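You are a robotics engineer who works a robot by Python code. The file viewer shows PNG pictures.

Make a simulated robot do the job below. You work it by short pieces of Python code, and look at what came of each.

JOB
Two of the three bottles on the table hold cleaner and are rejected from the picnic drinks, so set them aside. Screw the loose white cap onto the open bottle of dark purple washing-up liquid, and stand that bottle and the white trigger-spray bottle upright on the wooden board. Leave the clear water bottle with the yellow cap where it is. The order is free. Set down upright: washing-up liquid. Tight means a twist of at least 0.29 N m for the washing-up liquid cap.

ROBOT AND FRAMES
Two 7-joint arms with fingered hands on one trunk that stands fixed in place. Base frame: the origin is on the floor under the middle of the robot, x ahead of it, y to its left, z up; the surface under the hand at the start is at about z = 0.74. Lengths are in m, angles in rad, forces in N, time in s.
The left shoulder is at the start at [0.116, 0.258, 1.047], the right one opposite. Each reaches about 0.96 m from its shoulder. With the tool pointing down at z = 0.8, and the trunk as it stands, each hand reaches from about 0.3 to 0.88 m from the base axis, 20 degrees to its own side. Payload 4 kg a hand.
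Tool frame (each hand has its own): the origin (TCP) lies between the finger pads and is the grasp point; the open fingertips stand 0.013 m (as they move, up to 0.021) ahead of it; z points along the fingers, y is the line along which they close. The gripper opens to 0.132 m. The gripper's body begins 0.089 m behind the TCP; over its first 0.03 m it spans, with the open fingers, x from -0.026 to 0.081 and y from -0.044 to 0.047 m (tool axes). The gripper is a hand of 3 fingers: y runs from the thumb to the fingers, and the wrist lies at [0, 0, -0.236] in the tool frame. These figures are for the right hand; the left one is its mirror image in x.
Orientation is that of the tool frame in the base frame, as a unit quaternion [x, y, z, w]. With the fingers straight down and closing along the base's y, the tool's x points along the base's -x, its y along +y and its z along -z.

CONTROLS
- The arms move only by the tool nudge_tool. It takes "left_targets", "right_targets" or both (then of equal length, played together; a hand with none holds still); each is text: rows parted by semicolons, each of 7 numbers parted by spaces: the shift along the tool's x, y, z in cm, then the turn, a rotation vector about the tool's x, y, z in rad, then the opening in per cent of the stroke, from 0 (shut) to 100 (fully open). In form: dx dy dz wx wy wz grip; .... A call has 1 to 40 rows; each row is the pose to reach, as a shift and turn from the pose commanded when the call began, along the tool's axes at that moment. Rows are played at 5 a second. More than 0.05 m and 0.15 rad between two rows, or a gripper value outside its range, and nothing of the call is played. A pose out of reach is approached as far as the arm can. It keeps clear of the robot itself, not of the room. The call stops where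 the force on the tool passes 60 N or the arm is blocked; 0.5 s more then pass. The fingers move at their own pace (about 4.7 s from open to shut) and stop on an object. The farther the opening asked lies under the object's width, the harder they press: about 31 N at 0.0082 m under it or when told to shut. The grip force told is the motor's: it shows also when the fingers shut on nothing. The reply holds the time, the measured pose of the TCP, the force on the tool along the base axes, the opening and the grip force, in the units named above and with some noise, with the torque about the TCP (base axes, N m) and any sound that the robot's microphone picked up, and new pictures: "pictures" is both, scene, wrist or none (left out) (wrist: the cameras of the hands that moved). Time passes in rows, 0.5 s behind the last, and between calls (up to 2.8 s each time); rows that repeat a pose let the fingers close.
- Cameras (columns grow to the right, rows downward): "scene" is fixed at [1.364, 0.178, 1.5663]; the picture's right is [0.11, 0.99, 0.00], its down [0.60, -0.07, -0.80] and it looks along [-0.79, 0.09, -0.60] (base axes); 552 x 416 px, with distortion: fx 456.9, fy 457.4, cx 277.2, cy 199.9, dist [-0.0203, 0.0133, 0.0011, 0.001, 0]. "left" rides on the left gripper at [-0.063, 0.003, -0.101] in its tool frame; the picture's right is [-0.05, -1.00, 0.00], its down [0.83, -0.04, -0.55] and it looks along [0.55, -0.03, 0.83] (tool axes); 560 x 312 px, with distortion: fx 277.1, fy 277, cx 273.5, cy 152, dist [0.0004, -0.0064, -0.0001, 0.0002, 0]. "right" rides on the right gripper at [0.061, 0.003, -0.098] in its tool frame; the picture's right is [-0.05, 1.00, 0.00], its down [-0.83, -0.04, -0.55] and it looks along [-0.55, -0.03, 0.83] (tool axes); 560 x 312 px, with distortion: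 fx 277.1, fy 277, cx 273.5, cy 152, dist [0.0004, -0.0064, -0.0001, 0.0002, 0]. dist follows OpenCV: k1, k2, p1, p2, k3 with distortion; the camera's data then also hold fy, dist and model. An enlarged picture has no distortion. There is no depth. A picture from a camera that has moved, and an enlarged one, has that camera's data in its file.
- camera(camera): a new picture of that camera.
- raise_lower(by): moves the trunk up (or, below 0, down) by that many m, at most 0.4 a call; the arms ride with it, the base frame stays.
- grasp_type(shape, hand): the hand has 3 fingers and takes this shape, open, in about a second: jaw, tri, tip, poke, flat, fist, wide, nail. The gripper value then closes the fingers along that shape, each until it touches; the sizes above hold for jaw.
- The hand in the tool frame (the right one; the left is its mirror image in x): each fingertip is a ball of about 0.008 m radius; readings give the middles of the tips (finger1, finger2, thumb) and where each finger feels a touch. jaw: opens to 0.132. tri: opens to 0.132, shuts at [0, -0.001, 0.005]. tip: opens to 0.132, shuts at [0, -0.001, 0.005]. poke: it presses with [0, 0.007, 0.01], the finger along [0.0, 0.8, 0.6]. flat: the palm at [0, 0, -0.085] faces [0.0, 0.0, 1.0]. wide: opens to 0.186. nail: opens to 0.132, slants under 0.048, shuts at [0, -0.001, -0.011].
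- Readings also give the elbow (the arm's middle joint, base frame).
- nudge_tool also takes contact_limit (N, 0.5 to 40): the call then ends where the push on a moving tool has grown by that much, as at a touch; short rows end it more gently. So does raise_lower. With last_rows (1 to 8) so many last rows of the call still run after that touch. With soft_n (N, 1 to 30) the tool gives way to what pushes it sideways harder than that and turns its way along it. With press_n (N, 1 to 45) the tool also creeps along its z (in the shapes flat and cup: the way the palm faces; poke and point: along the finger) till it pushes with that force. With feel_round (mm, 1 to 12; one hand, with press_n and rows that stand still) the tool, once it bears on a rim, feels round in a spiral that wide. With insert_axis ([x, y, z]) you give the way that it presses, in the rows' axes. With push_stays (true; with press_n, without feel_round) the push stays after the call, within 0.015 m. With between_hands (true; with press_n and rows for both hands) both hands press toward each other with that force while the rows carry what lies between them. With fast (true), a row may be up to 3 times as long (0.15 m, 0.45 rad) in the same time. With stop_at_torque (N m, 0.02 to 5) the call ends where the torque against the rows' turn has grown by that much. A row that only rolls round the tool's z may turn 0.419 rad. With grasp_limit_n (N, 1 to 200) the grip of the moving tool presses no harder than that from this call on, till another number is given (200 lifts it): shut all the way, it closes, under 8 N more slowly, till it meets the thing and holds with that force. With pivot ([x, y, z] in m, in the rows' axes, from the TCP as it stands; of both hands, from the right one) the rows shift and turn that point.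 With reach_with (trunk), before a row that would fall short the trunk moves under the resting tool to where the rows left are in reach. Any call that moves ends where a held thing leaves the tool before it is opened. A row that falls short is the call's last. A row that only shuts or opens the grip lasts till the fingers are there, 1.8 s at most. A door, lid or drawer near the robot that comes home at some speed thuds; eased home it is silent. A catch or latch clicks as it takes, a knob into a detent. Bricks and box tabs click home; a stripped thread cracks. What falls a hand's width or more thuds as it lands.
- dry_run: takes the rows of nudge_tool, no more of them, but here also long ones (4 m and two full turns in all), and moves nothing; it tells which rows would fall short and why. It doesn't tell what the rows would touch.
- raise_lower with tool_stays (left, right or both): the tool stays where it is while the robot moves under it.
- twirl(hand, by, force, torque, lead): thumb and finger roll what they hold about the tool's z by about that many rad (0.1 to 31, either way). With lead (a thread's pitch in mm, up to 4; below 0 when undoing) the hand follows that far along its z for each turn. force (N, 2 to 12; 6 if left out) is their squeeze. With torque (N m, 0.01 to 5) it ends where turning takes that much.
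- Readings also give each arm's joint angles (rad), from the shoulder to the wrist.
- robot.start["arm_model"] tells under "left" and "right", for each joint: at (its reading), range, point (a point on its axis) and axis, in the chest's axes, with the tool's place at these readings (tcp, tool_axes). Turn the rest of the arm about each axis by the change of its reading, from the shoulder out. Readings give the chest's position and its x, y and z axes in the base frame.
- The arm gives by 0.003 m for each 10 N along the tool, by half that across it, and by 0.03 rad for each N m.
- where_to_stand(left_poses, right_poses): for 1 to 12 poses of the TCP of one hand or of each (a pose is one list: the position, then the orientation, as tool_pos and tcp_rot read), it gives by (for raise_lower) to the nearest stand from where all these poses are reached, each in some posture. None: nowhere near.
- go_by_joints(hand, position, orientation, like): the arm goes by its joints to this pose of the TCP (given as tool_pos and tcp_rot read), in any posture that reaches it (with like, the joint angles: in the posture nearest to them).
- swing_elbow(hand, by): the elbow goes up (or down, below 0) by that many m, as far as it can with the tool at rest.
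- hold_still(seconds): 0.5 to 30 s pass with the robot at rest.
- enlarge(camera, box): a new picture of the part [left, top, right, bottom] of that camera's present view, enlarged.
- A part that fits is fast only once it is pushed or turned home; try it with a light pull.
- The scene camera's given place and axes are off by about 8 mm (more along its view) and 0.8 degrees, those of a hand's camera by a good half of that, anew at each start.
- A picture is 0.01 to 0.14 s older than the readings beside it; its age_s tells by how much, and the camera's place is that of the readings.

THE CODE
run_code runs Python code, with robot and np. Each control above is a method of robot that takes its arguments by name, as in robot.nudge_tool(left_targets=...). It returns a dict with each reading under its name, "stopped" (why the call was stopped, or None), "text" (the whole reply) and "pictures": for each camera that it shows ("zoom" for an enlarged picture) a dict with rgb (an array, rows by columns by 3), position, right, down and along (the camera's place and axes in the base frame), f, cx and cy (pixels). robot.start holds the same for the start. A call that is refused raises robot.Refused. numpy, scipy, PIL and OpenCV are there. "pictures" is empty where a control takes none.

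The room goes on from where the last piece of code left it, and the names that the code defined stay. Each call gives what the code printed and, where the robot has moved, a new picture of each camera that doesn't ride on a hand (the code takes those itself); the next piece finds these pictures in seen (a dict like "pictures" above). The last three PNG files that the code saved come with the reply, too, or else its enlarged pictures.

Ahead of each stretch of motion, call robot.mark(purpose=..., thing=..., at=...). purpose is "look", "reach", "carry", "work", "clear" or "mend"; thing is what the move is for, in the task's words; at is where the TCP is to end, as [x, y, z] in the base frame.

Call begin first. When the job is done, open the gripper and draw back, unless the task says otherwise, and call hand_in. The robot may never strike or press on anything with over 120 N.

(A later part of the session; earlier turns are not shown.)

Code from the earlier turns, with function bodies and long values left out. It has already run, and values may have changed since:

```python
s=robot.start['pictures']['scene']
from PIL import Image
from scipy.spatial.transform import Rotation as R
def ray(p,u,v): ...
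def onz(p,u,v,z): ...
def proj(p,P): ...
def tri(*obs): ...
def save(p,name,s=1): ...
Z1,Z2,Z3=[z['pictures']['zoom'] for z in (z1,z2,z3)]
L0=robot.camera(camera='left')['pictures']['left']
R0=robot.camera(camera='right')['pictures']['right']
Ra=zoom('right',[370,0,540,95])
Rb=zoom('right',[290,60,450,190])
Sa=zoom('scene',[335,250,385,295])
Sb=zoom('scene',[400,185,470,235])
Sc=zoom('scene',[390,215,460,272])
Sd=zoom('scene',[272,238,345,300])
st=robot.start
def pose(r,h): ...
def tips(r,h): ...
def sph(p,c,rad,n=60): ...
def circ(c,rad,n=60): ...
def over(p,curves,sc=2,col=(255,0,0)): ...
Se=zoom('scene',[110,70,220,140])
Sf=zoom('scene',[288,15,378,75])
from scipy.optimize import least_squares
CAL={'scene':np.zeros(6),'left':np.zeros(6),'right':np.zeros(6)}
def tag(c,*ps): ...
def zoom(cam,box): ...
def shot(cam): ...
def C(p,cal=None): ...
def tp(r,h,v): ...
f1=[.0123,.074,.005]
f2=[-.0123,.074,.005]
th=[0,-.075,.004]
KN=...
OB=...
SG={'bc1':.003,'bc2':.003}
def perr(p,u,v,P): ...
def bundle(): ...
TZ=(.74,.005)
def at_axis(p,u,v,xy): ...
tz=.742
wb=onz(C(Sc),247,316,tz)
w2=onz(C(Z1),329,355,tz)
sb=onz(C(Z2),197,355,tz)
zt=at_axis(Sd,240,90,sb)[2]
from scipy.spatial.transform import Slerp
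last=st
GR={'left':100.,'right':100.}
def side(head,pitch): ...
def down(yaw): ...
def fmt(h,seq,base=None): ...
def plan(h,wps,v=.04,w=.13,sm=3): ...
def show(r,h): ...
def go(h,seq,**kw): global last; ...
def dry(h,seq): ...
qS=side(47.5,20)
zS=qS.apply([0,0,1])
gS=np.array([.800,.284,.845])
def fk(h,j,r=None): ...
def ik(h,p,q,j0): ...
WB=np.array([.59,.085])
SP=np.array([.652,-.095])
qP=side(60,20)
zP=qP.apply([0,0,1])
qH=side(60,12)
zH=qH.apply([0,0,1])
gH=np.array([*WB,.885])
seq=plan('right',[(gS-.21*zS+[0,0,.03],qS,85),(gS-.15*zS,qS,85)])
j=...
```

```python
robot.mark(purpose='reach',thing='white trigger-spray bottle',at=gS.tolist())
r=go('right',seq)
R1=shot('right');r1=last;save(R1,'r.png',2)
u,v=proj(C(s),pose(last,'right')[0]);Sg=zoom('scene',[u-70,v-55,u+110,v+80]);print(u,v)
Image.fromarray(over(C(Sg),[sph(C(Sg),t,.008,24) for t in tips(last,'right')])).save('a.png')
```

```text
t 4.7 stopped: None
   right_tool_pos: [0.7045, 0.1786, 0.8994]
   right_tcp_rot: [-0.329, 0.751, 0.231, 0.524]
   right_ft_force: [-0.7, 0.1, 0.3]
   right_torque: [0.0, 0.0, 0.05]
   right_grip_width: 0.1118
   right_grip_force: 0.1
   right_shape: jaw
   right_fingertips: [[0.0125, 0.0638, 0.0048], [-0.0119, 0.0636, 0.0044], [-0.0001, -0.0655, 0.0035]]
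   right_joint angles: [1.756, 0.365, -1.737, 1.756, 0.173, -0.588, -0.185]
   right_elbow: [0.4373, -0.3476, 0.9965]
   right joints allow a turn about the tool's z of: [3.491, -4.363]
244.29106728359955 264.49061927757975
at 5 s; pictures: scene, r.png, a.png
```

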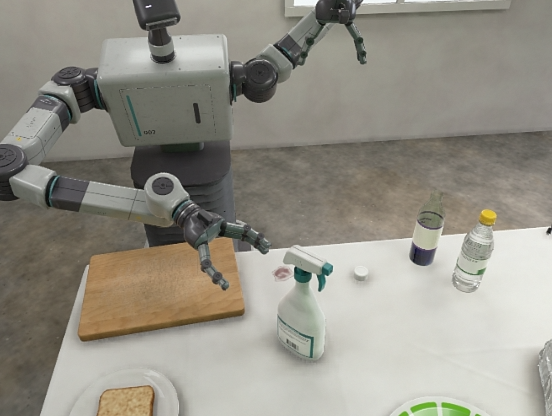

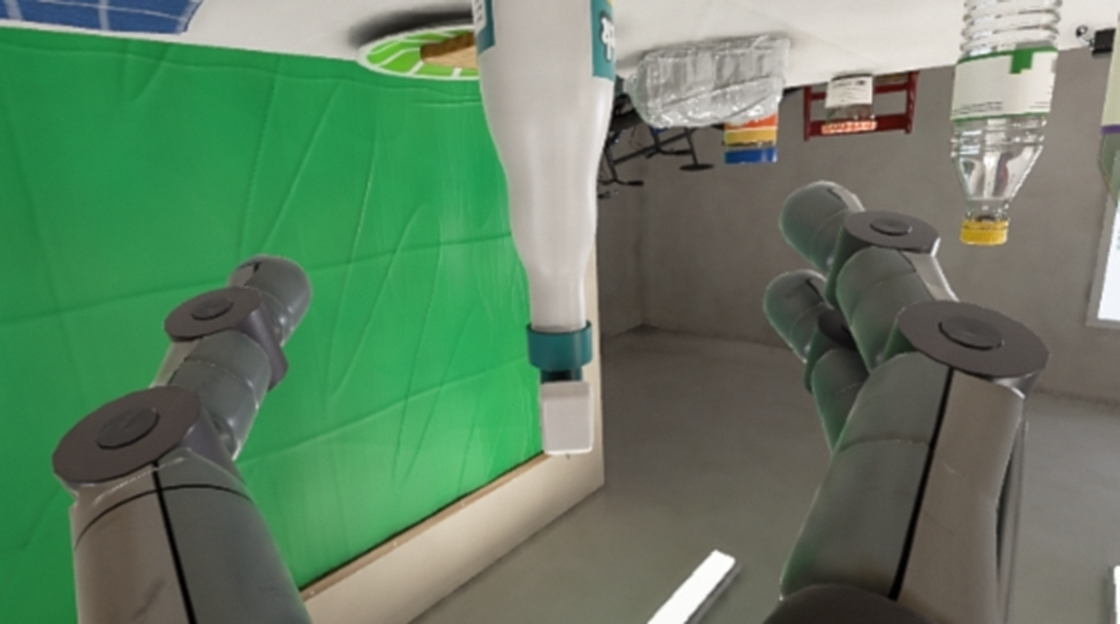

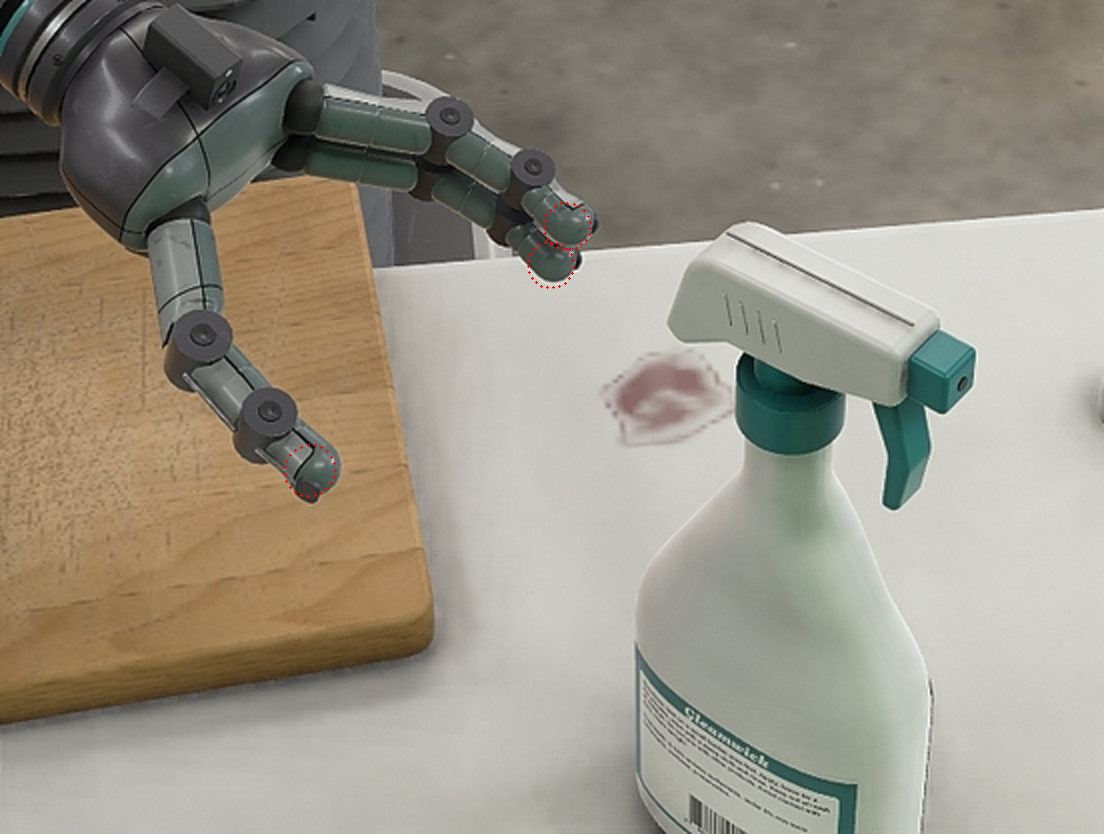

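```python
KN+=[(Sg,284,112.5,tp(r1,'right',[-.0123,.0637,.0048]),.001),(Sg,156.5,234,tp(r1,'right',[0,-.0652,.0038]),.001)]
OB['watercap']=[(R1,492.3,120.3),(Z1,411,118)];SG['watercap']=.0015
PT=bundle()
print('collar',tri((C(R1),279.7,173),(C(Sd),238,240)))
for u,v in [(477,55),(613,70),(500,150),(603,150),(472,5),(614,10)]:
    o,d=ray(C(R1),u/2,v/2);n=np.array([np.cos(.829),np.sin(.829),0]);P=o+d*((gS-o)@n)/(d@n);print(P,(P-gS)@qS.apply([0,1,0]))
# label lower edge direction
print(onz(C(Z2),125,251,.845),onz(C(Z2),240,325,.845))
```

```text
kn scene [-0.4 -0.4]; kn scene [0.9 0.1]; kn scene [-0.4 -0.3]; kn scene [-0.   0.3]; kn left [-0.1 -0.8]; kn left [0.2 0.7]; kn left [-0.1 -0.1]; kn right [ 0.1 -0.4]; kn right [0.1 0.7]; kn right [ 0.1 -0.2]; kn scene [ 0.2 -0.2]; kn scene [-0.5  0.3]; 
 cap [0.6185 0.4597 0.7569] [[0.3, 0.0], [-0.3, 0.3]]
 t_st1 [0.6143 0.2511 0.7419] [[0.3, -0.3], [-0.2, 0.5]]
 t_st2 [0.6006 0.2982 0.7418] [[-0.8, 0.2], [0.7, -0.7]]
 bc1 [0.7022 0.1697 0.7575] [[-0.1, 0.0], [0.1, -0.0]]
 bc2 [ 0.7357 -0.1813  0.7619] [[-0.5, 0.1], [0.5, 0.2]]
 watercap [0.6724 0.7031 0.955 ] [[0.1, 0.1], [0.0, 0.1]]
 {'scene': array([-0.0004,  0.0019, -0.0083, -0.0058, -0.0062,  0.0048]), 'left': array([ 0.0009, -0.0036,  0.0012,  0.0012, -0.0001, -0.0003]), 'right': array([ 0.0022,  0.0014, -0.0126, -0.0016, -0.0002,  0.0014])} table 0.7418678993886884
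collar (array([0.7978, 0.2835, 0.9587]), [np.float64(0.0015360547339299052), np.float64(0.0015360547339300793)])
[0.8206 0.2651 0.821 ] -0.02791149457449363
[0.7756 0.3063 0.8309] 0.03305319448487921
[0.8152 0.2701 0.8628] -0.02064309225346407
[0.7797 0.3026 0.8655] 0.027467153907568827
[0.8209 0.2648 0.8004] -0.0283827821816124
[0.7748 0.3071 0.8061] 0.034157998613604273
[0.7929 0.2372 0.845 ] [0.8545 0.2981 0.845 ]
at 5 s; pictures: none, as the robot has not moved
```

```python
qS=side(46,24);zS=qS.apply([0,0,1]);gS=np.array([.7975,.285,.821])
seq=plan('right',[(gS-.075*zS,qS,80),(gS,qS,70)],v=.025)
dry('right',seq)
robot.mark(purpose='reach',thing='white trigger-spray bottle',at=gS.tolist())
r=go('right',seq)
if r['stopped'] is None:
    last=robot.nudge_tool(right_targets='0 0 0 0 0 0 30');GR['right']=30;show(last,'right')
save(shot('right'),'r.png',2);save(zoom('scene',[200,235,380,370]),'a.png',2)
```

```text
every row is in reach
right fingertips at the last pose, as now bent (base frame): [[0.751, 0.33, 0.806], [0.757, 0.337, 0.828], [0.846, 0.244, 0.818]]
t 7.0 stopped: None
   right_tool_pos: [0.7966, 0.2861, 0.818]
   right_tcp_rot: [-0.329, 0.77, 0.213, 0.504]
   right_ft_force: [-0.2, 0.5, 0.4]
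   right_torque: [0.01, -0.01, 0.02]
   right_grip_width: 0.0905
   right_grip_force: 0.0
   right_shape: jaw
   right_fingertips: [[0.0116, 0.0537, 0.005], [-0.0121, 0.0545, 0.005], [0.0004, -0.055, 0.0042]]
   right_joint angles: [1.691, -0.108, -1.815, 1.018, 0.323, -0.351, -0.269]
   right_elbow: [0.4413, -0.1907, 0.9682]
   right joints allow a turn about the tool's z of: [2.443, -5.061]
t 8.9 stopped: None
   right_tool_pos: [0.7979, 0.2872, 0.8187]
   right_tcp_rot: [-0.329, 0.769, 0.214, 0.503]
   right_ft_force: [-0.1, 1.5, 0.6]
   right_mean force: [-0.21, 0.68, 0.21]
   right_torque: [0.01, -0.01, 0.01]
   right_grip_width: 0.05
   right_grip_force: 30.7
   right_shape: jaw
   right_fingertips: [[0.0121, 0.0314, 0.005], [-0.0113, 0.0307, 0.0044], [-0.0004, -0.0356, 0.0045]]
   right_touch: [[0.0119, 0.0259, 0.0047], [-0.0111, 0.0252, 0.0051], [-0.0003, -0.0309, 0.0036]]
   right_joint angles: [1.693, -0.108, -1.815, 1.016, 0.325, -0.351, -0.271]
   right_elbow: [0.4423, -0.1908, 0.972]
   right joints allow a turn about the tool's z of: [2.443, -5.061]
at 9 s; pictures: scene, r.png, a.png
```

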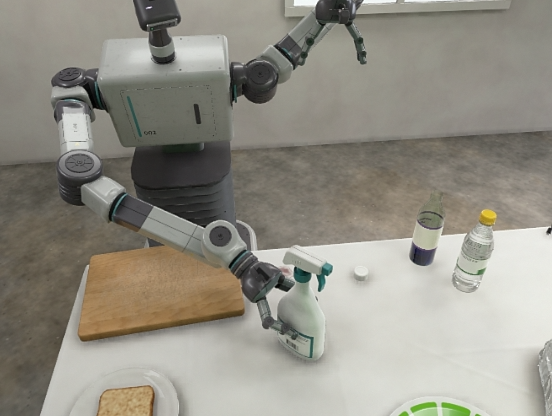

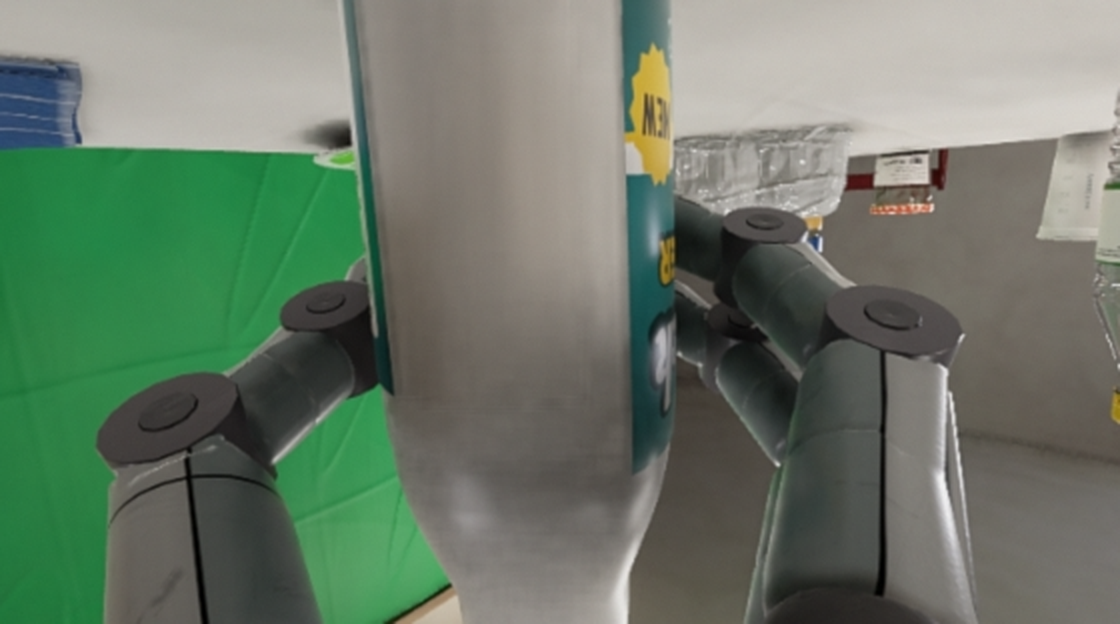

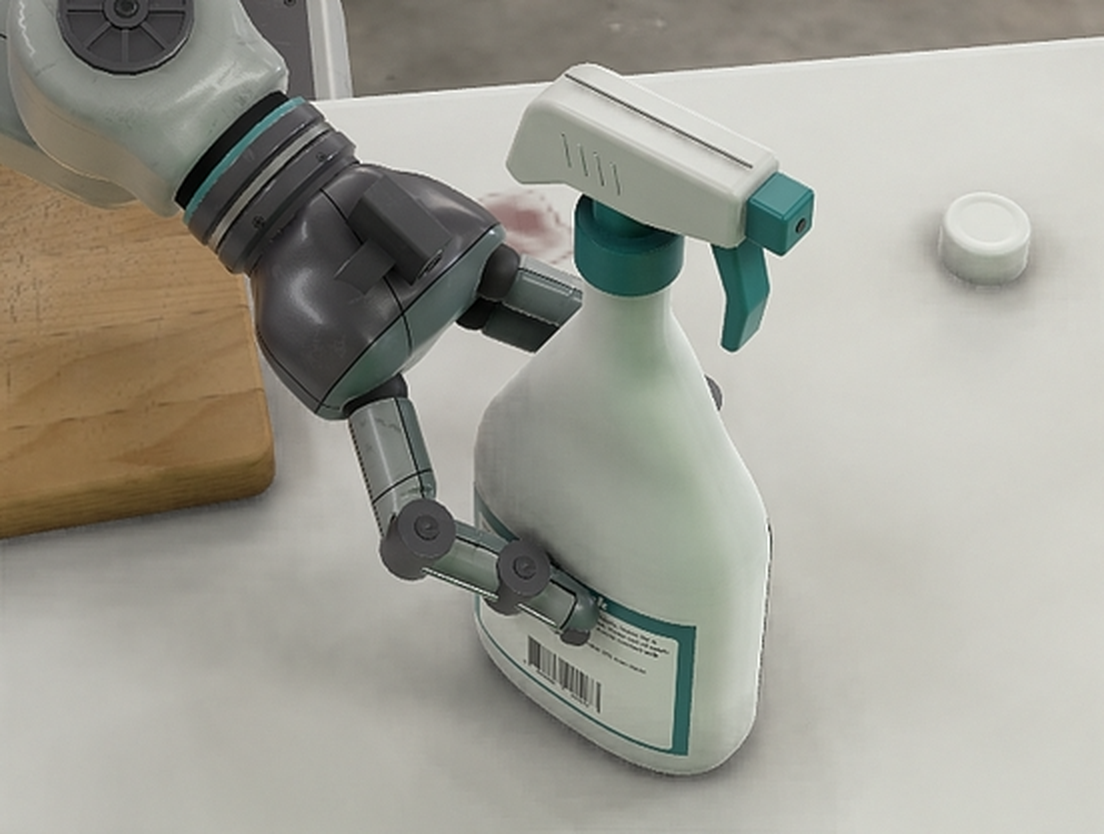

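```python
SP=np.array([.650,-.095]);qP=side(60,24);zP=qP.apply([0,0,1])
p0,_=pose(last,'right')
seq=plan('right',[(p0+[0,0,.065],qS,30,.02),([*SP,.885],qP,30),([*SP,.86],qP,30,.02)],v=.035)
dry('right',seq)
robot.mark(purpose='carry',thing='white trigger-spray bottle',at=[*SP.tolist(),.84])
r=go('right',seq)
save(shot('right'),'r.png',2);save(zoom('scene',[20,170,260,350]),'a.png',2)
```

```text
every row is in reach
right fingertips at the last pose, as now bent (base frame): [[0.621, -0.08, 0.848], [0.627, -0.073, 0.87], [0.681, -0.111, 0.859]]
t 13.8 stopped: None
   right_tool_pos: [0.6472, -0.097, 0.8611]
   right_tcp_rot: [-0.415, 0.729, 0.272, 0.471]
   right_ft_force: [0.0, 0.0, -8.4]
   right_torque: [0.02, 0.01, -0.03]
   right_grip_width: 0.0497
   right_grip_force: 30.9
   right_shape: jaw
   right_fingertips: [[0.0121, 0.0314, 0.005], [-0.0113, 0.0307, 0.0044], [-0.0004, -0.0356, 0.0045]]
   right_touch: [[0.0124, 0.0262, 0.0051], [-0.0112, 0.0252, 0.005], [-0.0002, -0.0309, 0.0041]]
   right_joint angles: [2.15, 1.112, -2.243, 2.128, 0.4, 0.033, -0.555]
   right_elbow: [0.2892, -0.5519, 1.0715]
   right joints allow a turn about the tool's z of: [4.538, -3.665]
at 14 s; pictures: scene, r.png, a.png
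```

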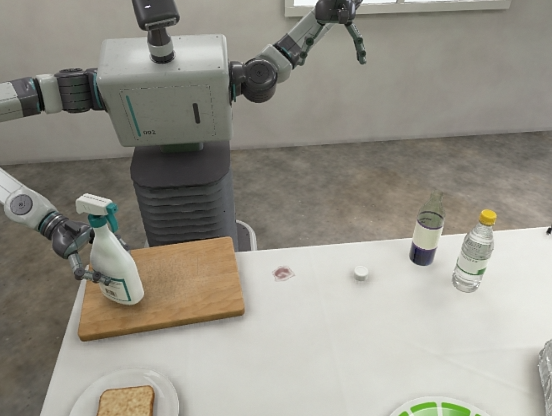

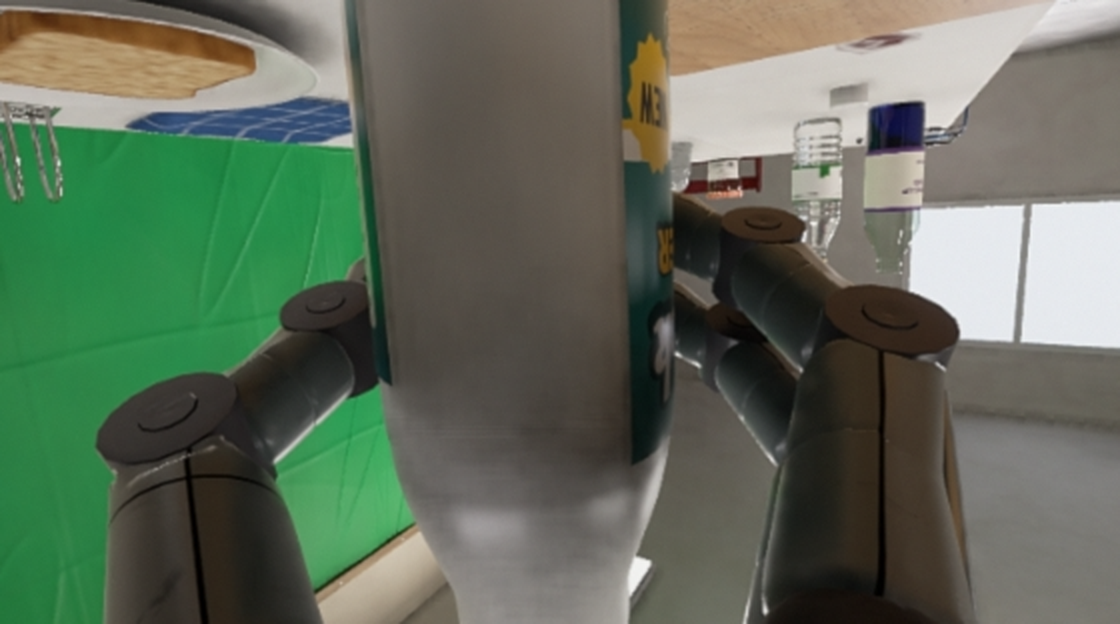

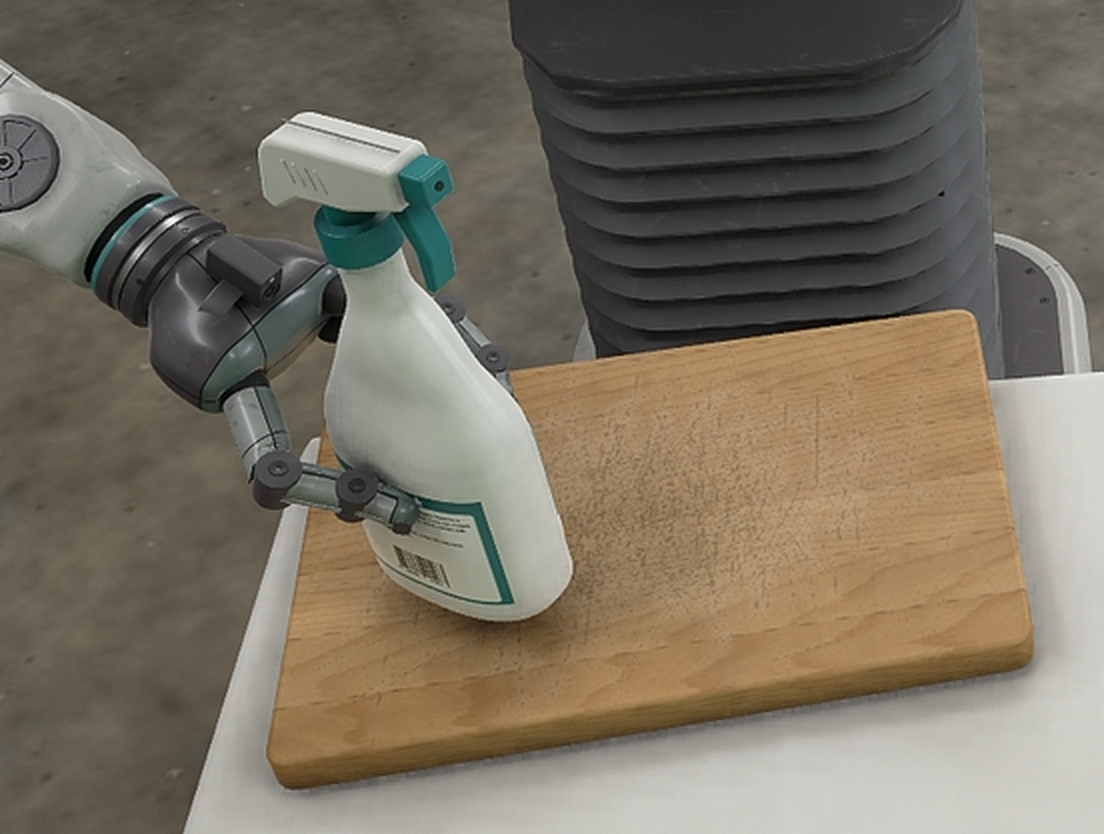

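```python
p0,q0=pose(last,'right')
Sh=zoom('scene',[20,170,260,350]);print('collar expected px',proj(C(Sh),[p0[0]+.002,p0[1]-.002,.9587+.0424])*2)
Rc=zoom('right',[385,35,485,145])
seq=[(p0-[0,0,d],qP,30) for d in [.005,.010,.014,.017,.019,.021,.023,.025,.027,.029,.031,.033]]
r=go('right',seq,contact_limit=5)
save(Rc,'r.png',2);save(zoom('scene',[20,170,260,350]),'a.png',2)
```

```text
collar expected px [365.6204 230.2576]
t 16.1 stopped: stopped in row 9 (right hand): the force on the tool changed by as much as was asked; the commanded pose now lies on the row's line, as far along as the tool got
   right_tool_pos: [0.6477, -0.0957, 0.8401]
   right_tcp_rot: [-0.42, 0.726, 0.272, 0.472]
   right_ft_force: [0.7, 0.5, -4.9]
   right_torque: [0.0, 0.02, 0.0]
   right_grip_width: 0.0497
   right_grip_force: 30.8
   right_shape: jaw
   right_fingertips: [[0.0121, 0.0314, 0.005], [-0.0113, 0.0307, 0.0044], [-0.0004, -0.0356, 0.0045]]
   right_touch: [[0.012, 0.0265, 0.0052], [-0.0106, 0.0246, 0.005], [0.0, -0.0308, 0.0036]]
   right_joint angles: [2.033, 1.114, -2.166, 2.1, 0.375, 0.037, -0.593]
   right_elbow: [0.29, -0.5505, 1.0552]
   right joints allow a turn about the tool's z of: [4.538, -3.665]
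   stopped in row 9 (right hand): the force on the tool changed by as much as was asked; the commanded pose now lies on the row's line, as far along as the tool got
at 16 s; pictures: scene, r.png, a.png
```

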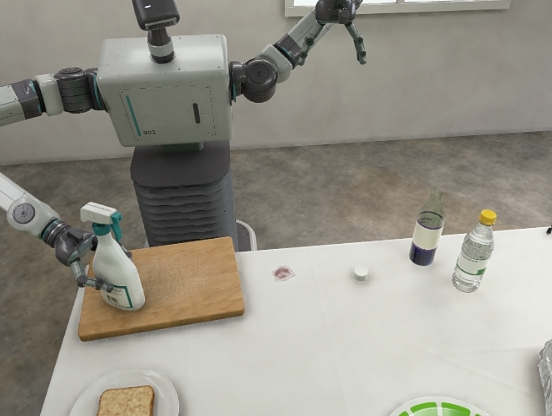

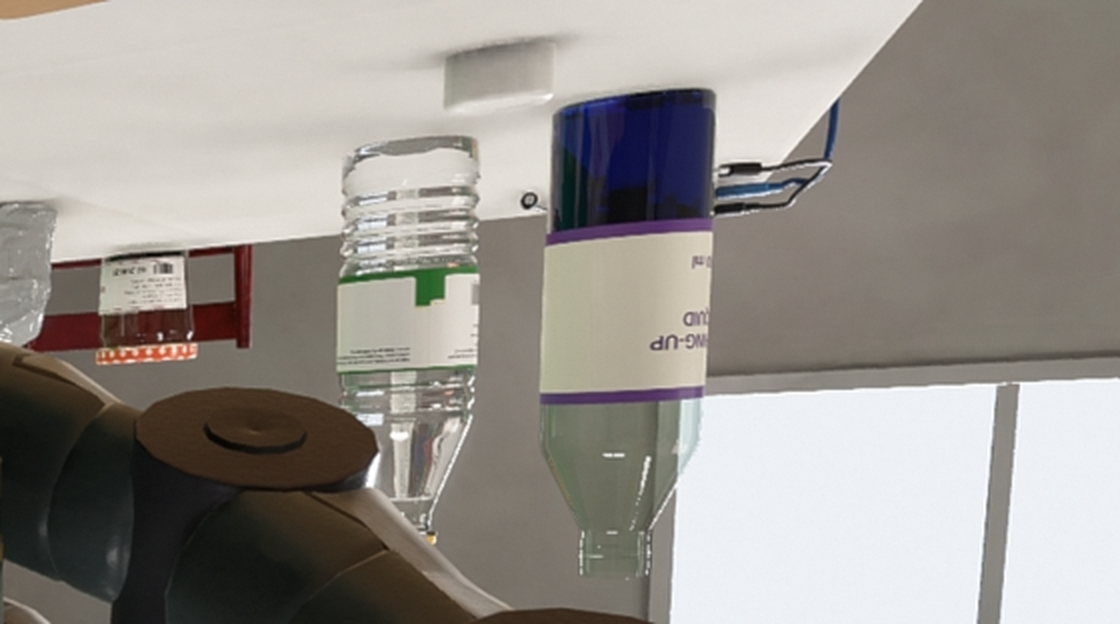

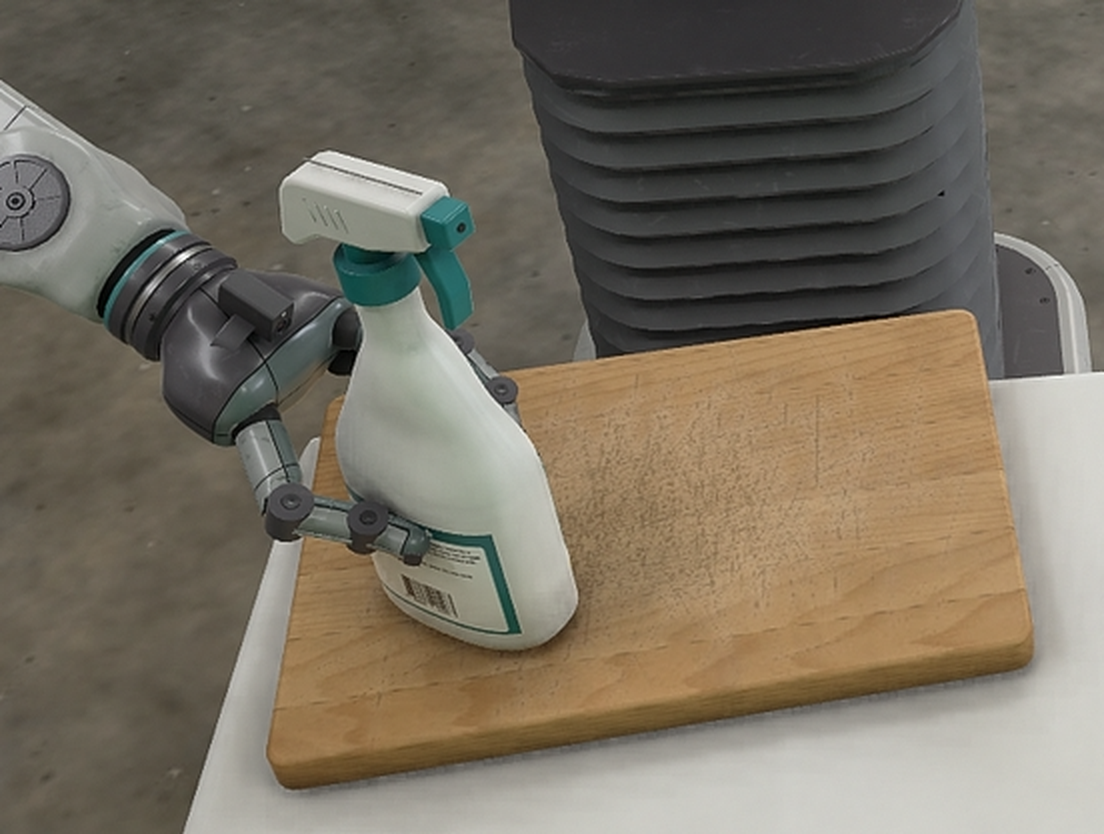

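```python
p0,q0=pose(last,'right')
qH=side(62,12);zH=qH.apply([0,0,1]);gH=np.array([*WB,.885])
GR['right']=72
seqR=plan('right',[(p0-.105*zP,qP,72,.025),([.521,-.119,.89],side(69,18),72),(gH-.085*zH,qH,76)],v=.035,sm=2)
GR['right']=30
dry('right',seqR)
a=np.array([.5,.866,0]);l=np.array([-.866,.5,0])
for p,q,g in seqR:
    t=p+q.apply([0,-.057,.004])-p0;print((t@a).round(3),(t@l).round(3),end=' | ')
print()
for j0 in ([2.5,.8,2.3,1.0,-1.2,1.5,0],[2.5,.8,2.3,1.0,2,-1.5,0],[2.5,.8,-2.3,1.0,-1.2,1.5,0],[2.5,.8,-2.3,1.0,1.2,1.5,0],[2.5,.8,2.3,1.0,1.2,1.5,0]):
    j=np.array(j0);print(j0)
    for p,y in [([.579,.629,1.05],40),([.579,.629,.945],40),([.58,.35,1.0],40),([*WB,1.02],40),([*WB,.96],40),([.618,.46,.76],40)]:
        j,e=ik('left',np.array(p),down(y),j);print('  ',np.array(p),j.round(2),round(e,3),fk('left',j)[2][3])
```

```text
every row is in reach
right fingertips at the last pose, as now bent (base frame): [[0.524, 0.028, 0.889], [0.527, 0.032, 0.913], [0.584, -0.002, 0.901]]
-0.002 -0.057 | -0.019 -0.057 | -0.041 -0.057 | -0.064 -0.057 | -0.082 -0.052 | -0.086 -0.03 | -0.079 0.004 | -0.067 0.033 | -0.043 0.051 | -0.012 0.061 | 0.019 0.071 | 0.043 0.078 | 0.05 0.081 | 
[2.5, 0.8, 2.3, 1.0, -1.2, 1.5, 0]
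   [0.579 0.629 1.05 ] [ 2.97  0.33  2.33  1.15  0.16  1.42 -1.75] 0.004 [0.2863 0.3879 1.3129]
   [0.579 0.629 0.945] [ 2.91  0.37  2.38  1.33  0.15  1.17 -1.75] 0.0 [0.2988 0.4    1.2978]
   [0.58 0.35 1.  ] [ 2.97 -0.4   2.37  1.81  0.64  1.32 -1.72] 1.159 [0.2906 0.1437 1.3186]
   [0.59  0.085 1.02 ] [ 2.69 -0.4   2.57  1.03  0.7   1.9  -1.1 ] 11.07 [0.3603 0.1393 1.2555]
   [0.59  0.085 0.96 ] [ 2.6  -0.4   2.57  1.08  0.72  1.82 -1.14] 12.223 [0.378  0.1393 1.2326]
   [0.618 0.46  0.76 ] [ 2.6   0.01  2.51  1.73  0.69  0.77 -1.85] 0.002 [0.3928 0.2777 1.2464]
[2.5, 0.8, 2.3, 1.0, 2, -1.5, 0]
   [0.579 0.629 1.05 ] [ 2.97  0.12  2.57  1.43  2.86 -1.12  1.83] 10.47 [0.3008 0.3129 1.3293]
   [0.579 0.629 0.945] [ 2.97  0.15  2.57  1.69  2.86 -0.73  1.9 ] 10.449 [0.2997 0.325  1.3273]
   [0.58 0.35 1.  ] [ 2.44 -0.4   2.57  1.05  2.86 -1.69  2.11] 24.446 [0.4038 0.1394 1.189 ]
   [0.59  0.085 1.02 ] [ 2.01 -0.4   2.57  0.03  2.86 -2.01  2.41] 28.493 [0.4365 0.1396 1.0562]
   [0.59  0.085 0.96 ] [ 1.89 -0.4   2.57  0.03  2.86 -2.01  2.47] 28.315 [0.4353 0.1396 1.0195]
   [0.618 0.46  0.76 ] [ 1.6  -0.01  2.57  0.03  2.86 -1.78  2.31] 22.274 [0.4326 0.2713 0.9218]
[2.5, 0.8, -2.3, 1.0, -1.2, 1.5, 0]
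   [0.579 0.629 1.05 ] [ 2.83  1.13 -2.32  0.93 -1.36  1.88 -1.18] 0.001 [0.2323 0.5541 1.1676]
   [0.579 0.629 0.945] [ 2.75  1.27 -2.36  1.11 -1.38  1.71 -1.11] 0.0 [0.2133 0.5741 1.1255]
   [0.58 0.35 1.  ] [ 2.78  1.02 -2.26  1.58 -1.16  1.67 -0.45] 0.001 [0.2576 0.5339 1.1873]
   [0.59  0.085 1.02 ] [ 2.64  0.46 -2.09  1.45 -0.91  1.53 -0.07] 0.0 [0.3602 0.3814 1.251 ]
   [0.59  0.085 0.96 ] [ 2.58  0.47 -2.13  1.53 -0.96  1.42 -0.03] 0.0 [0.371  0.387  1.2334]
   [0.618 0.46  0.76 ] [ 2.42  1.11 -2.44  1.43 -1.28  1.23 -0.71] 0.001 [0.2743 0.5519 1.1119]
[2.5, 0.8, -2.3, 1.0, 1.2, 1.5, 0]
   [0.579 0.629 1.05 ] [ 2.94  1.08 -2.57  0.94 -1.22  1.81 -1.2 ] 0.001 [0.2275 0.5473 1.1874]
   [0.579 0.629 0.945] [ 2.87  1.23 -2.57  1.11 -1.29  1.65 -1.13] 0.0 [0.2116 0.5701 1.1421]
   [0.58 0.35 1.  ] [ 2.9   0.97 -2.44  1.58 -1.07  1.6  -0.49] 0.001 [0.2496 0.5246 1.2113]
   [0.59  0.085 1.02 ] [ 2.73  0.41 -2.23  1.47 -0.8   1.47 -0.12] 0.0 [0.3458 0.3697 1.2734]
   [0.59  0.085 0.96 ] [ 2.67  0.42 -2.27  1.54 -0.85  1.35 -0.09] 0.0 [0.3584 0.3738 1.2576]
   [0.618 0.46  0.76 ] [ 2.5   1.07 -2.57  1.43 -1.21  1.18 -0.73] 0.001 [0.2782 0.546  1.1273]
[2.5, 0.8, 2.3, 1.0, 1.2, 1.5, 0]
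   [0.579 0.629 1.05 ] [ 2.97  0.33  2.33  1.15  0.16  1.42 -1.75] 0.001 [0.2863 0.3878 1.3129]
   [0.579 0.629 0.945] [ 2.91  0.37  2.38  1.33  0.15  1.17 -1.75] 0.0 [0.2989 0.3999 1.2978]
   [0.58 0.35 1.  ] [ 2.97 -0.4   2.37  1.81  0.64  1.32 -1.72] 1.159 [0.2906 0.1437 1.3186]
   [0.59  0.085 1.02 ] [ 2.69 -0.4   2.57  1.03  0.7   1.9  -1.1 ] 11.07 [0.3603 0.1393 1.2555]
   [0.59  0.085 0.96 ] [ 2.6  -0.4   2.57  1.08  0.72  1.82 -1.14] 12.223 [0.378  0.1393 1.2326]
   [0.618 0.46  0.76 ] [ 2.6   0.01  2.51  1.73  0.69  0.77 -1.85] 0.002 [0.3928 0.2777 1.2464]
at 16 s; pictures: scene
```

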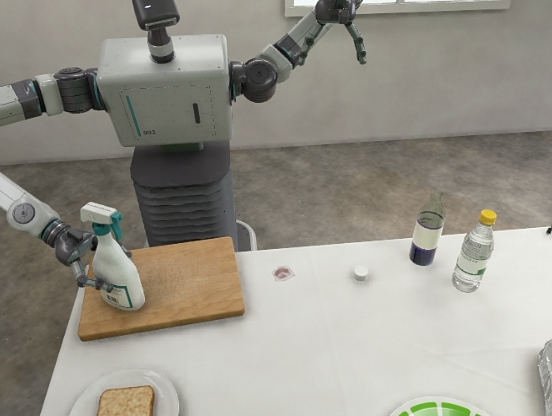

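```python
wait=gH-.085*zH
robot.mark(purpose='clear',thing='white trigger-spray bottle',at=wait.tolist())
p0,q0=pose(last,'right')
r=go('right',[(p0-[0,0,.0008],q0,30),(p0-[0,0,.0008],q0,70)])
seqR=plan('right',[(p0-.11*zP,qP,72,.025),([.513,-.114,.89],side(70,18),72),(wait,qH,76)],v=.035,sm=2)
t=robot.dry_run(right_targets=fmt('right',seqR))['text'];print(t)
if r['stopped'] is None and r['right_grip_width']>.085 and 'every row' in t:
    r=go('right',seqR)
save(shot('right'),'r.png',2);save(zoom('scene',[20,170,260,350]),'a.png',2)
```

```text
t 18.0 stopped: None
   right_tool_pos: [0.6484, -0.0937, 0.84]
   right_tcp_rot: [-0.42, 0.725, 0.273, 0.473]
   right_ft_force: [0.1, 0.3, 0.1]
   right_torque: [0.03, 0.0, 0.01]
   right_grip_width: 0.0918
   right_grip_force: 0.0
   right_shape: jaw
   right_fingertips: [[0.0117, 0.0529, 0.0062], [-0.0126, 0.0538, 0.0048], [-0.0005, -0.0551, 0.0032]]
   right_joint angles: [2.019, 1.112, -2.154, 2.098, 0.375, 0.035, -0.595]
   right_elbow: [0.2914, -0.5524, 1.049]
   right joints allow a turn about the tool's z of: [4.538, -3.665]
every row is in reach
right fingertips at the last pose, as now bent (base frame): [[0.505, 0.037, 0.888], [0.506, 0.041, 0.912], [0.6, -0.013, 0.9]]
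t 21.7 stopped: None
   right_tool_pos: [0.5481, 0.0102, 0.9006]
   right_tcp_rot: [-0.403, 0.666, 0.324, 0.538]
   right_ft_force: [-0.3, 0.0, 0.4]
   right_torque: [0.02, 0.01, -0.04]
   right_grip_width: 0.1001
   right_grip_force: 0.1
   right_shape: jaw
   right_fingertips: [[0.0124, 0.0578, 0.0054], [-0.0116, 0.0571, 0.0059], [0.0001, -0.0594, 0.0039]]
   right_joint angles: [1.388, 1.072, -1.538, 2.335, -0.061, -0.216, -0.377]
   right_elbow: [0.2813, -0.5421, 0.9549]
   right joints allow a turn about the tool's z of: [5.061, -4.538]
at 22 s; pictures: scene, r.png, a.png
```

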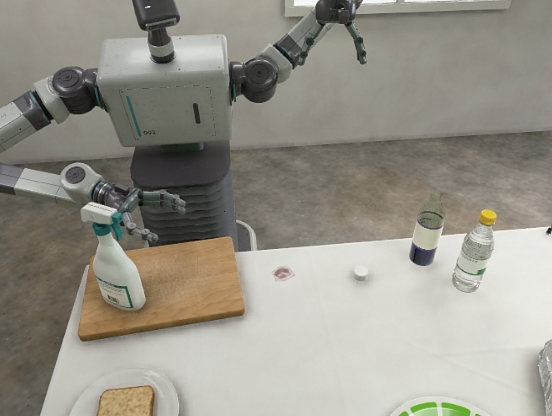

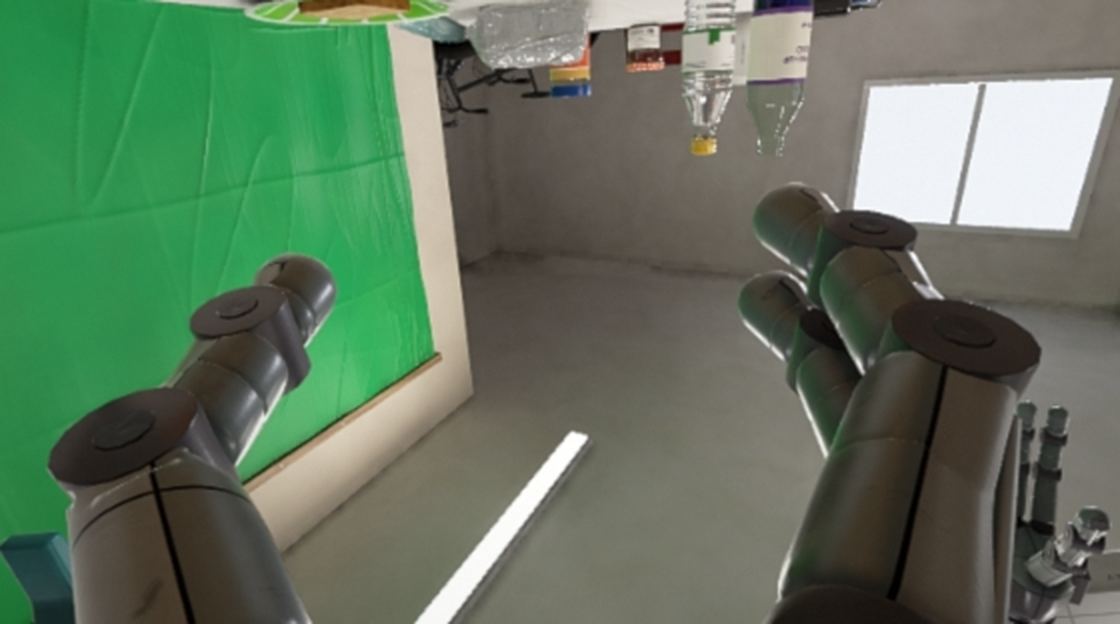

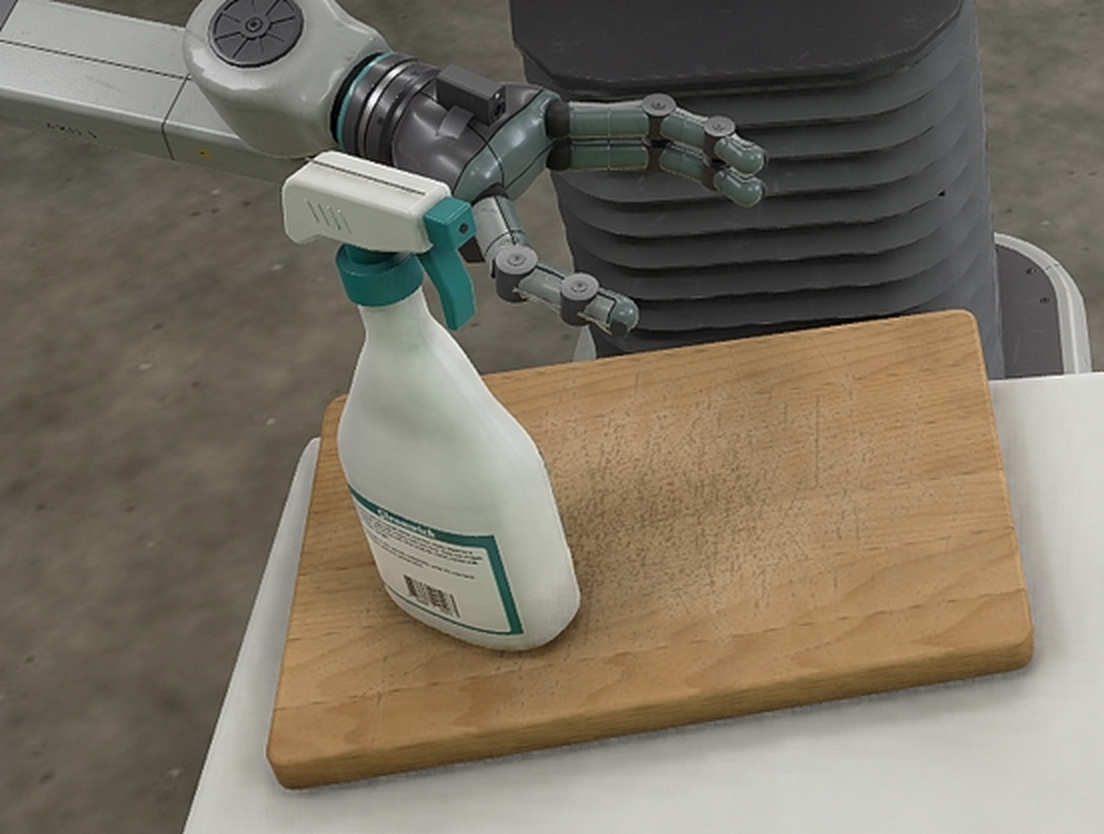

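```python
Rd=zoom('right',[330,40,420,90]);save(Rd,'r.png',2)
print(tri((C(Rc),307.5,287.5),(C(Sb),295,75)))
print('cap',tri((C(Rc),249,51.5),(C(Sa),286,193),(C(Ra),451,123)))
ja=np.array(last['left_joint angles']);jb,e=ik('left',np.array([.58,.627,1.06]),down(50),np.array([2.85,1.13,-2.35,.93,-1.36,1.88,-1.0]));print(jb,e)
for t in np.linspace(0,1,11):
    p,q,pts=fk('left',ja+(jb-ja)*t);print(p,q.apply([0,0,1]).round(2),pts[3])
```

```text
(array([0.5796, 0.6279, 0.9494]), [np.float64(0.0002647374933088588), np.float64(0.000264737493308885)])
cap (array([0.62  , 0.459 , 0.7586]), [np.float64(0.00199501724937423), np.float64(0.0004833688022975005), np.float64(0.002038000917035752)])
[ 2.8409  1.1069 -2.3399  0.9075 -1.3393  1.8866 -1.0159] 5.449187211517667e-05
[0.2986 0.4237 1.172 ] [ 0.  0. -1.] [-0.0185  0.513   1.227 ]
[0.3125 0.4757 1.1557] [ 0.09 -0.17 -0.98] [-0.0178  0.5414  1.178 ]
[0.3348 0.5173 1.127 ] [ 0.14 -0.3  -0.94] [-0.003   0.5643  1.1327]
[0.3668 0.545  1.0918] [ 0.16 -0.41 -0.9 ] [0.0239 0.5812 1.0953]
[0.4063 0.5586 1.0566] [ 0.15 -0.48 -0.87] [0.0597 0.592  1.0691]
[0.4494 0.5612 1.0264] [ 0.12 -0.51 -0.85] [0.1003 0.5969 1.0562]
[0.4915 0.5587 1.0049] [ 0.07 -0.49 -0.87] [0.1414 0.5963 1.0572]
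[0.5288 0.5584 0.9946] [ 0.03 -0.43 -0.9 ] [0.1788 0.5907 1.0717]
[0.5582 0.5671 0.9981] [ 0.01 -0.32 -0.95] [0.2088 0.5807 1.0978]
[0.5767 0.5896 1.0188] [-0.   -0.18 -0.98] [0.2282 0.5668 1.1329]
[0.58  0.627 1.06 ] [ 0.  0. -1.] [0.2351 0.5498 1.1738]
at 22 s; pictures: r.png
```

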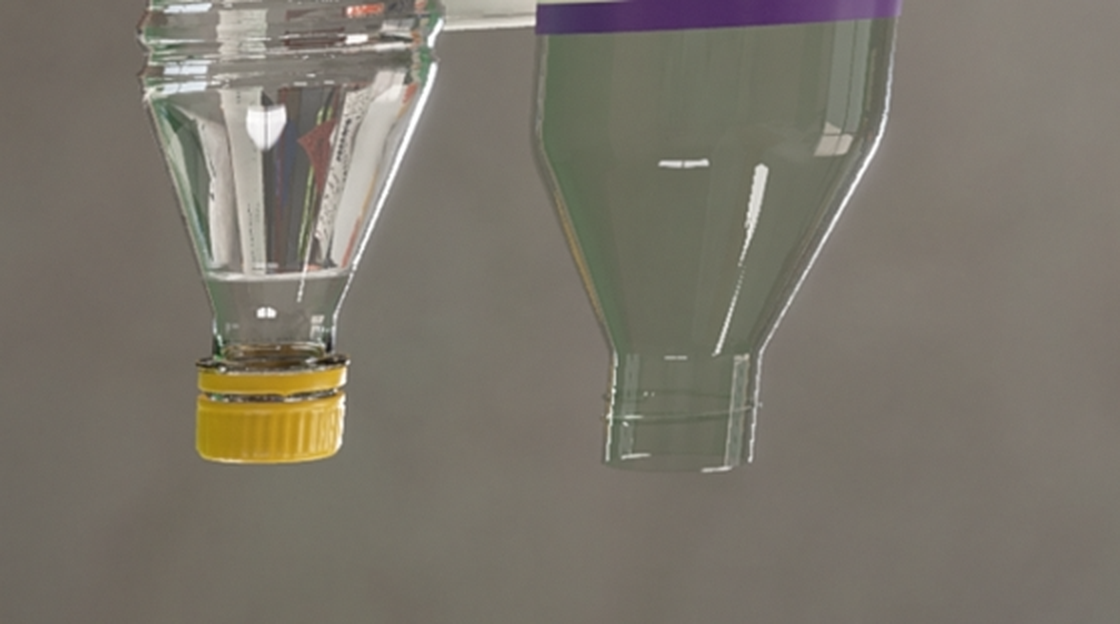

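```python
NK,_=tri((C(Rc),307.5,287.5),(C(Sb),295,75),(C(Rd),339,231));print(NK,_)
tgt=np.array([.55,.60,1.085])
jb,e=ik('left',tgt,down(50),np.array([2.85,1.13,-2.35,.93,-1.36,1.88,-1.0]));print(jb,e)
dm=9
for t in np.linspace(0,1,21):
    p,q,pts=fk('left',ja+(jb-ja)*t)
    for v in (f1,f2,th): dm=min(dm,np.linalg.norm(p+q.apply(v)-NK))
print('min dist',dm)
if dm>.06 and e<.05:
    robot.mark(purpose='reach',thing='bottle of washing-up liquid',at=(NK+[0,0,-.006]).tolist())
    last=robot.go_by_joints(hand='left',position=tgt.tolist(),orientation=down(50).as_quat().tolist(),like=jb.tolist());show(last,'left')
    L1=shot('left');l1=last;save(L1,'l.png',2);save(shot('right'),'r.png',2)
```

```text
[0.5791 0.6283 0.9492] [np.float64(0.0005958861857001137), np.float64(0.0004383578999491983), np.float64(0.0006550210932874202)]
[ 2.963   1.1692 -2.3269  1.0628 -1.3777  1.9686 -0.9154] 0.0002038045812601687
min dist 0.09781747212235833
t 26.7 stopped: None
   left_tool_pos: [0.55, 0.5998, 1.0854]
   left_tcp_rot: [-0.421, 0.907, 0.0, -0.002]
   left_ft_force: [0.1, 0.3, 0.2]
   left_torque: [0.0, 0.0, 0.0]
   left_grip_width: 0.1319
   left_grip_force: 0.0
   left_shape: jaw
   left_fingertips: [[-0.0123, 0.0742, 0.0051], [0.0127, 0.0737, 0.0051], [0.0006, -0.0759, 0.004]]
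   left_joint angles: [2.878, 1.206, -2.161, 1.08, -1.454, 2.021, -0.899]
   left_elbow: [0.2128, 0.5672, 1.1596]
at 27 s; pictures: scene, l.png, r.png
```

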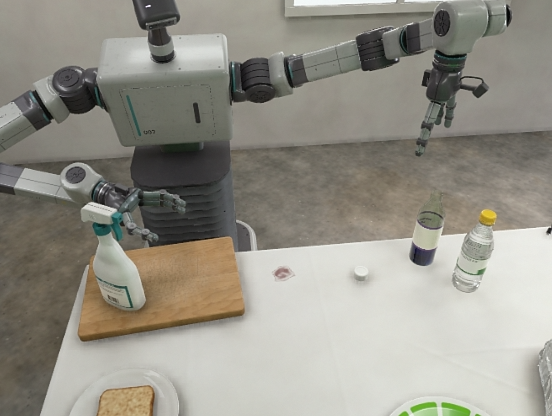

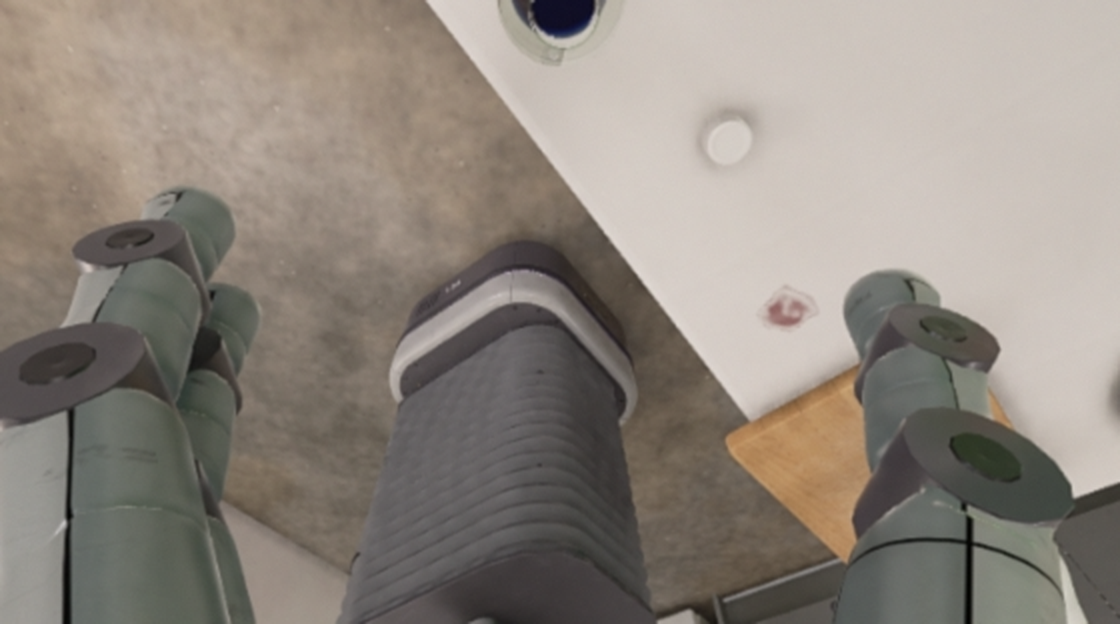

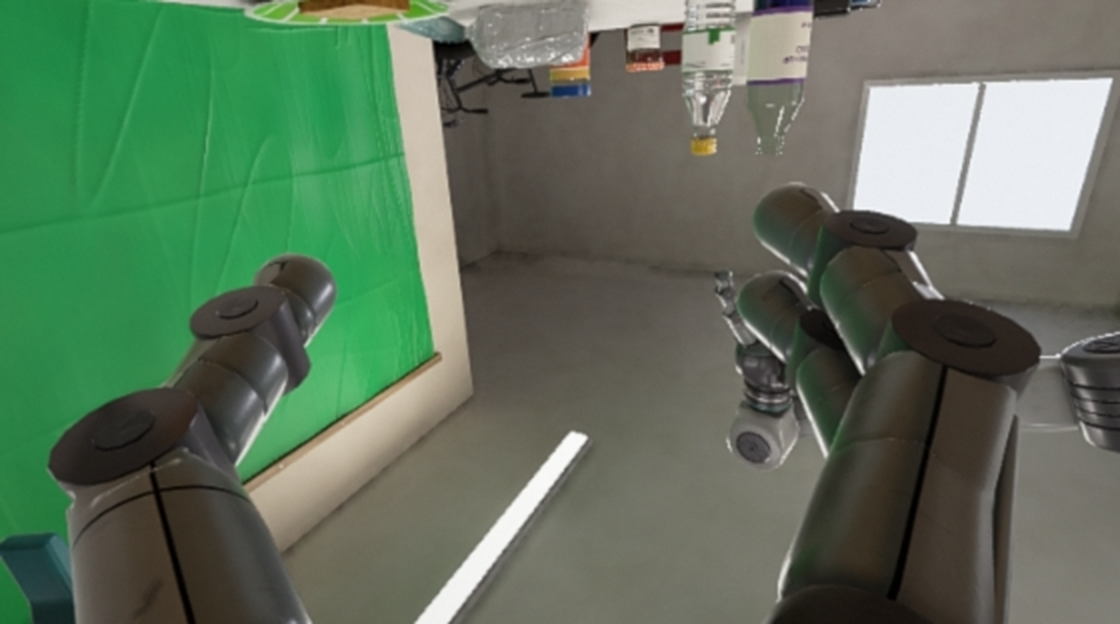

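```python
La=zoom('left',[320,45,410,95]);Lb=zoom('left',[350,130,440,180])
Image.fromarray(np.hstack([La['rgb'],Lb['rgb']]).astype(np.uint8)).save('a.png')
seq=plan('left',[(NK+[0,0,.07],down(50),62),(NK+[0,0,.03],down(50),45)],v=.014)
dry('left',seq)
r=go('left',seq);l2=last
L2=shot('left');Lc=zoom('left',[165,50,385,174])
Image.fromarray(over(C(Lc),[circ(NK,.014)]+[sph(C(Lc),t,.008,24) for t in tips(last,'left')])).save('l.png')
u,v=proj(C(shot('right')),NK+[0,0,.01]);Re=zoom('right',[u-45,v-25,u+45,v+25])
Image.fromarray(over(C(Re),[sph(C(Re),t,.008,24) for t in tips(last,'left')])).save('r.png')
```

```text
every row is in reach
left fingertips at the last pose, as now bent (base frame): [[0.53, 0.685, 0.974], [0.515, 0.667, 0.974], [0.637, 0.581, 0.975]]
t 29.4 stopped: None
   left_tool_pos: [0.5781, 0.629, 0.9783]
   left_tcp_rot: [-0.427, 0.904, 0.001, 0.003]
   left_ft_force: [0.4, -0.4, 0.0]
   left_torque: [0.0, 0.01, 0.01]
   left_grip_width: 0.0597
   left_grip_force: 0.1
   left_shape: jaw
   left_fingertips: [[-0.0114, 0.0381, 0.0053], [0.0121, 0.0381, 0.0052], [0.0004, -0.0386, 0.0035]]
   left_joint angles: [2.613, 1.29, -2.046, 1.093, -1.508, 1.84, -0.925]
   left_elbow: [0.2144, 0.5784, 1.1169]
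   left joints allow a turn about the tool's z of: [1.92, -3.84]
at 29 s; pictures: scene, a.png, l.png, r.png
```

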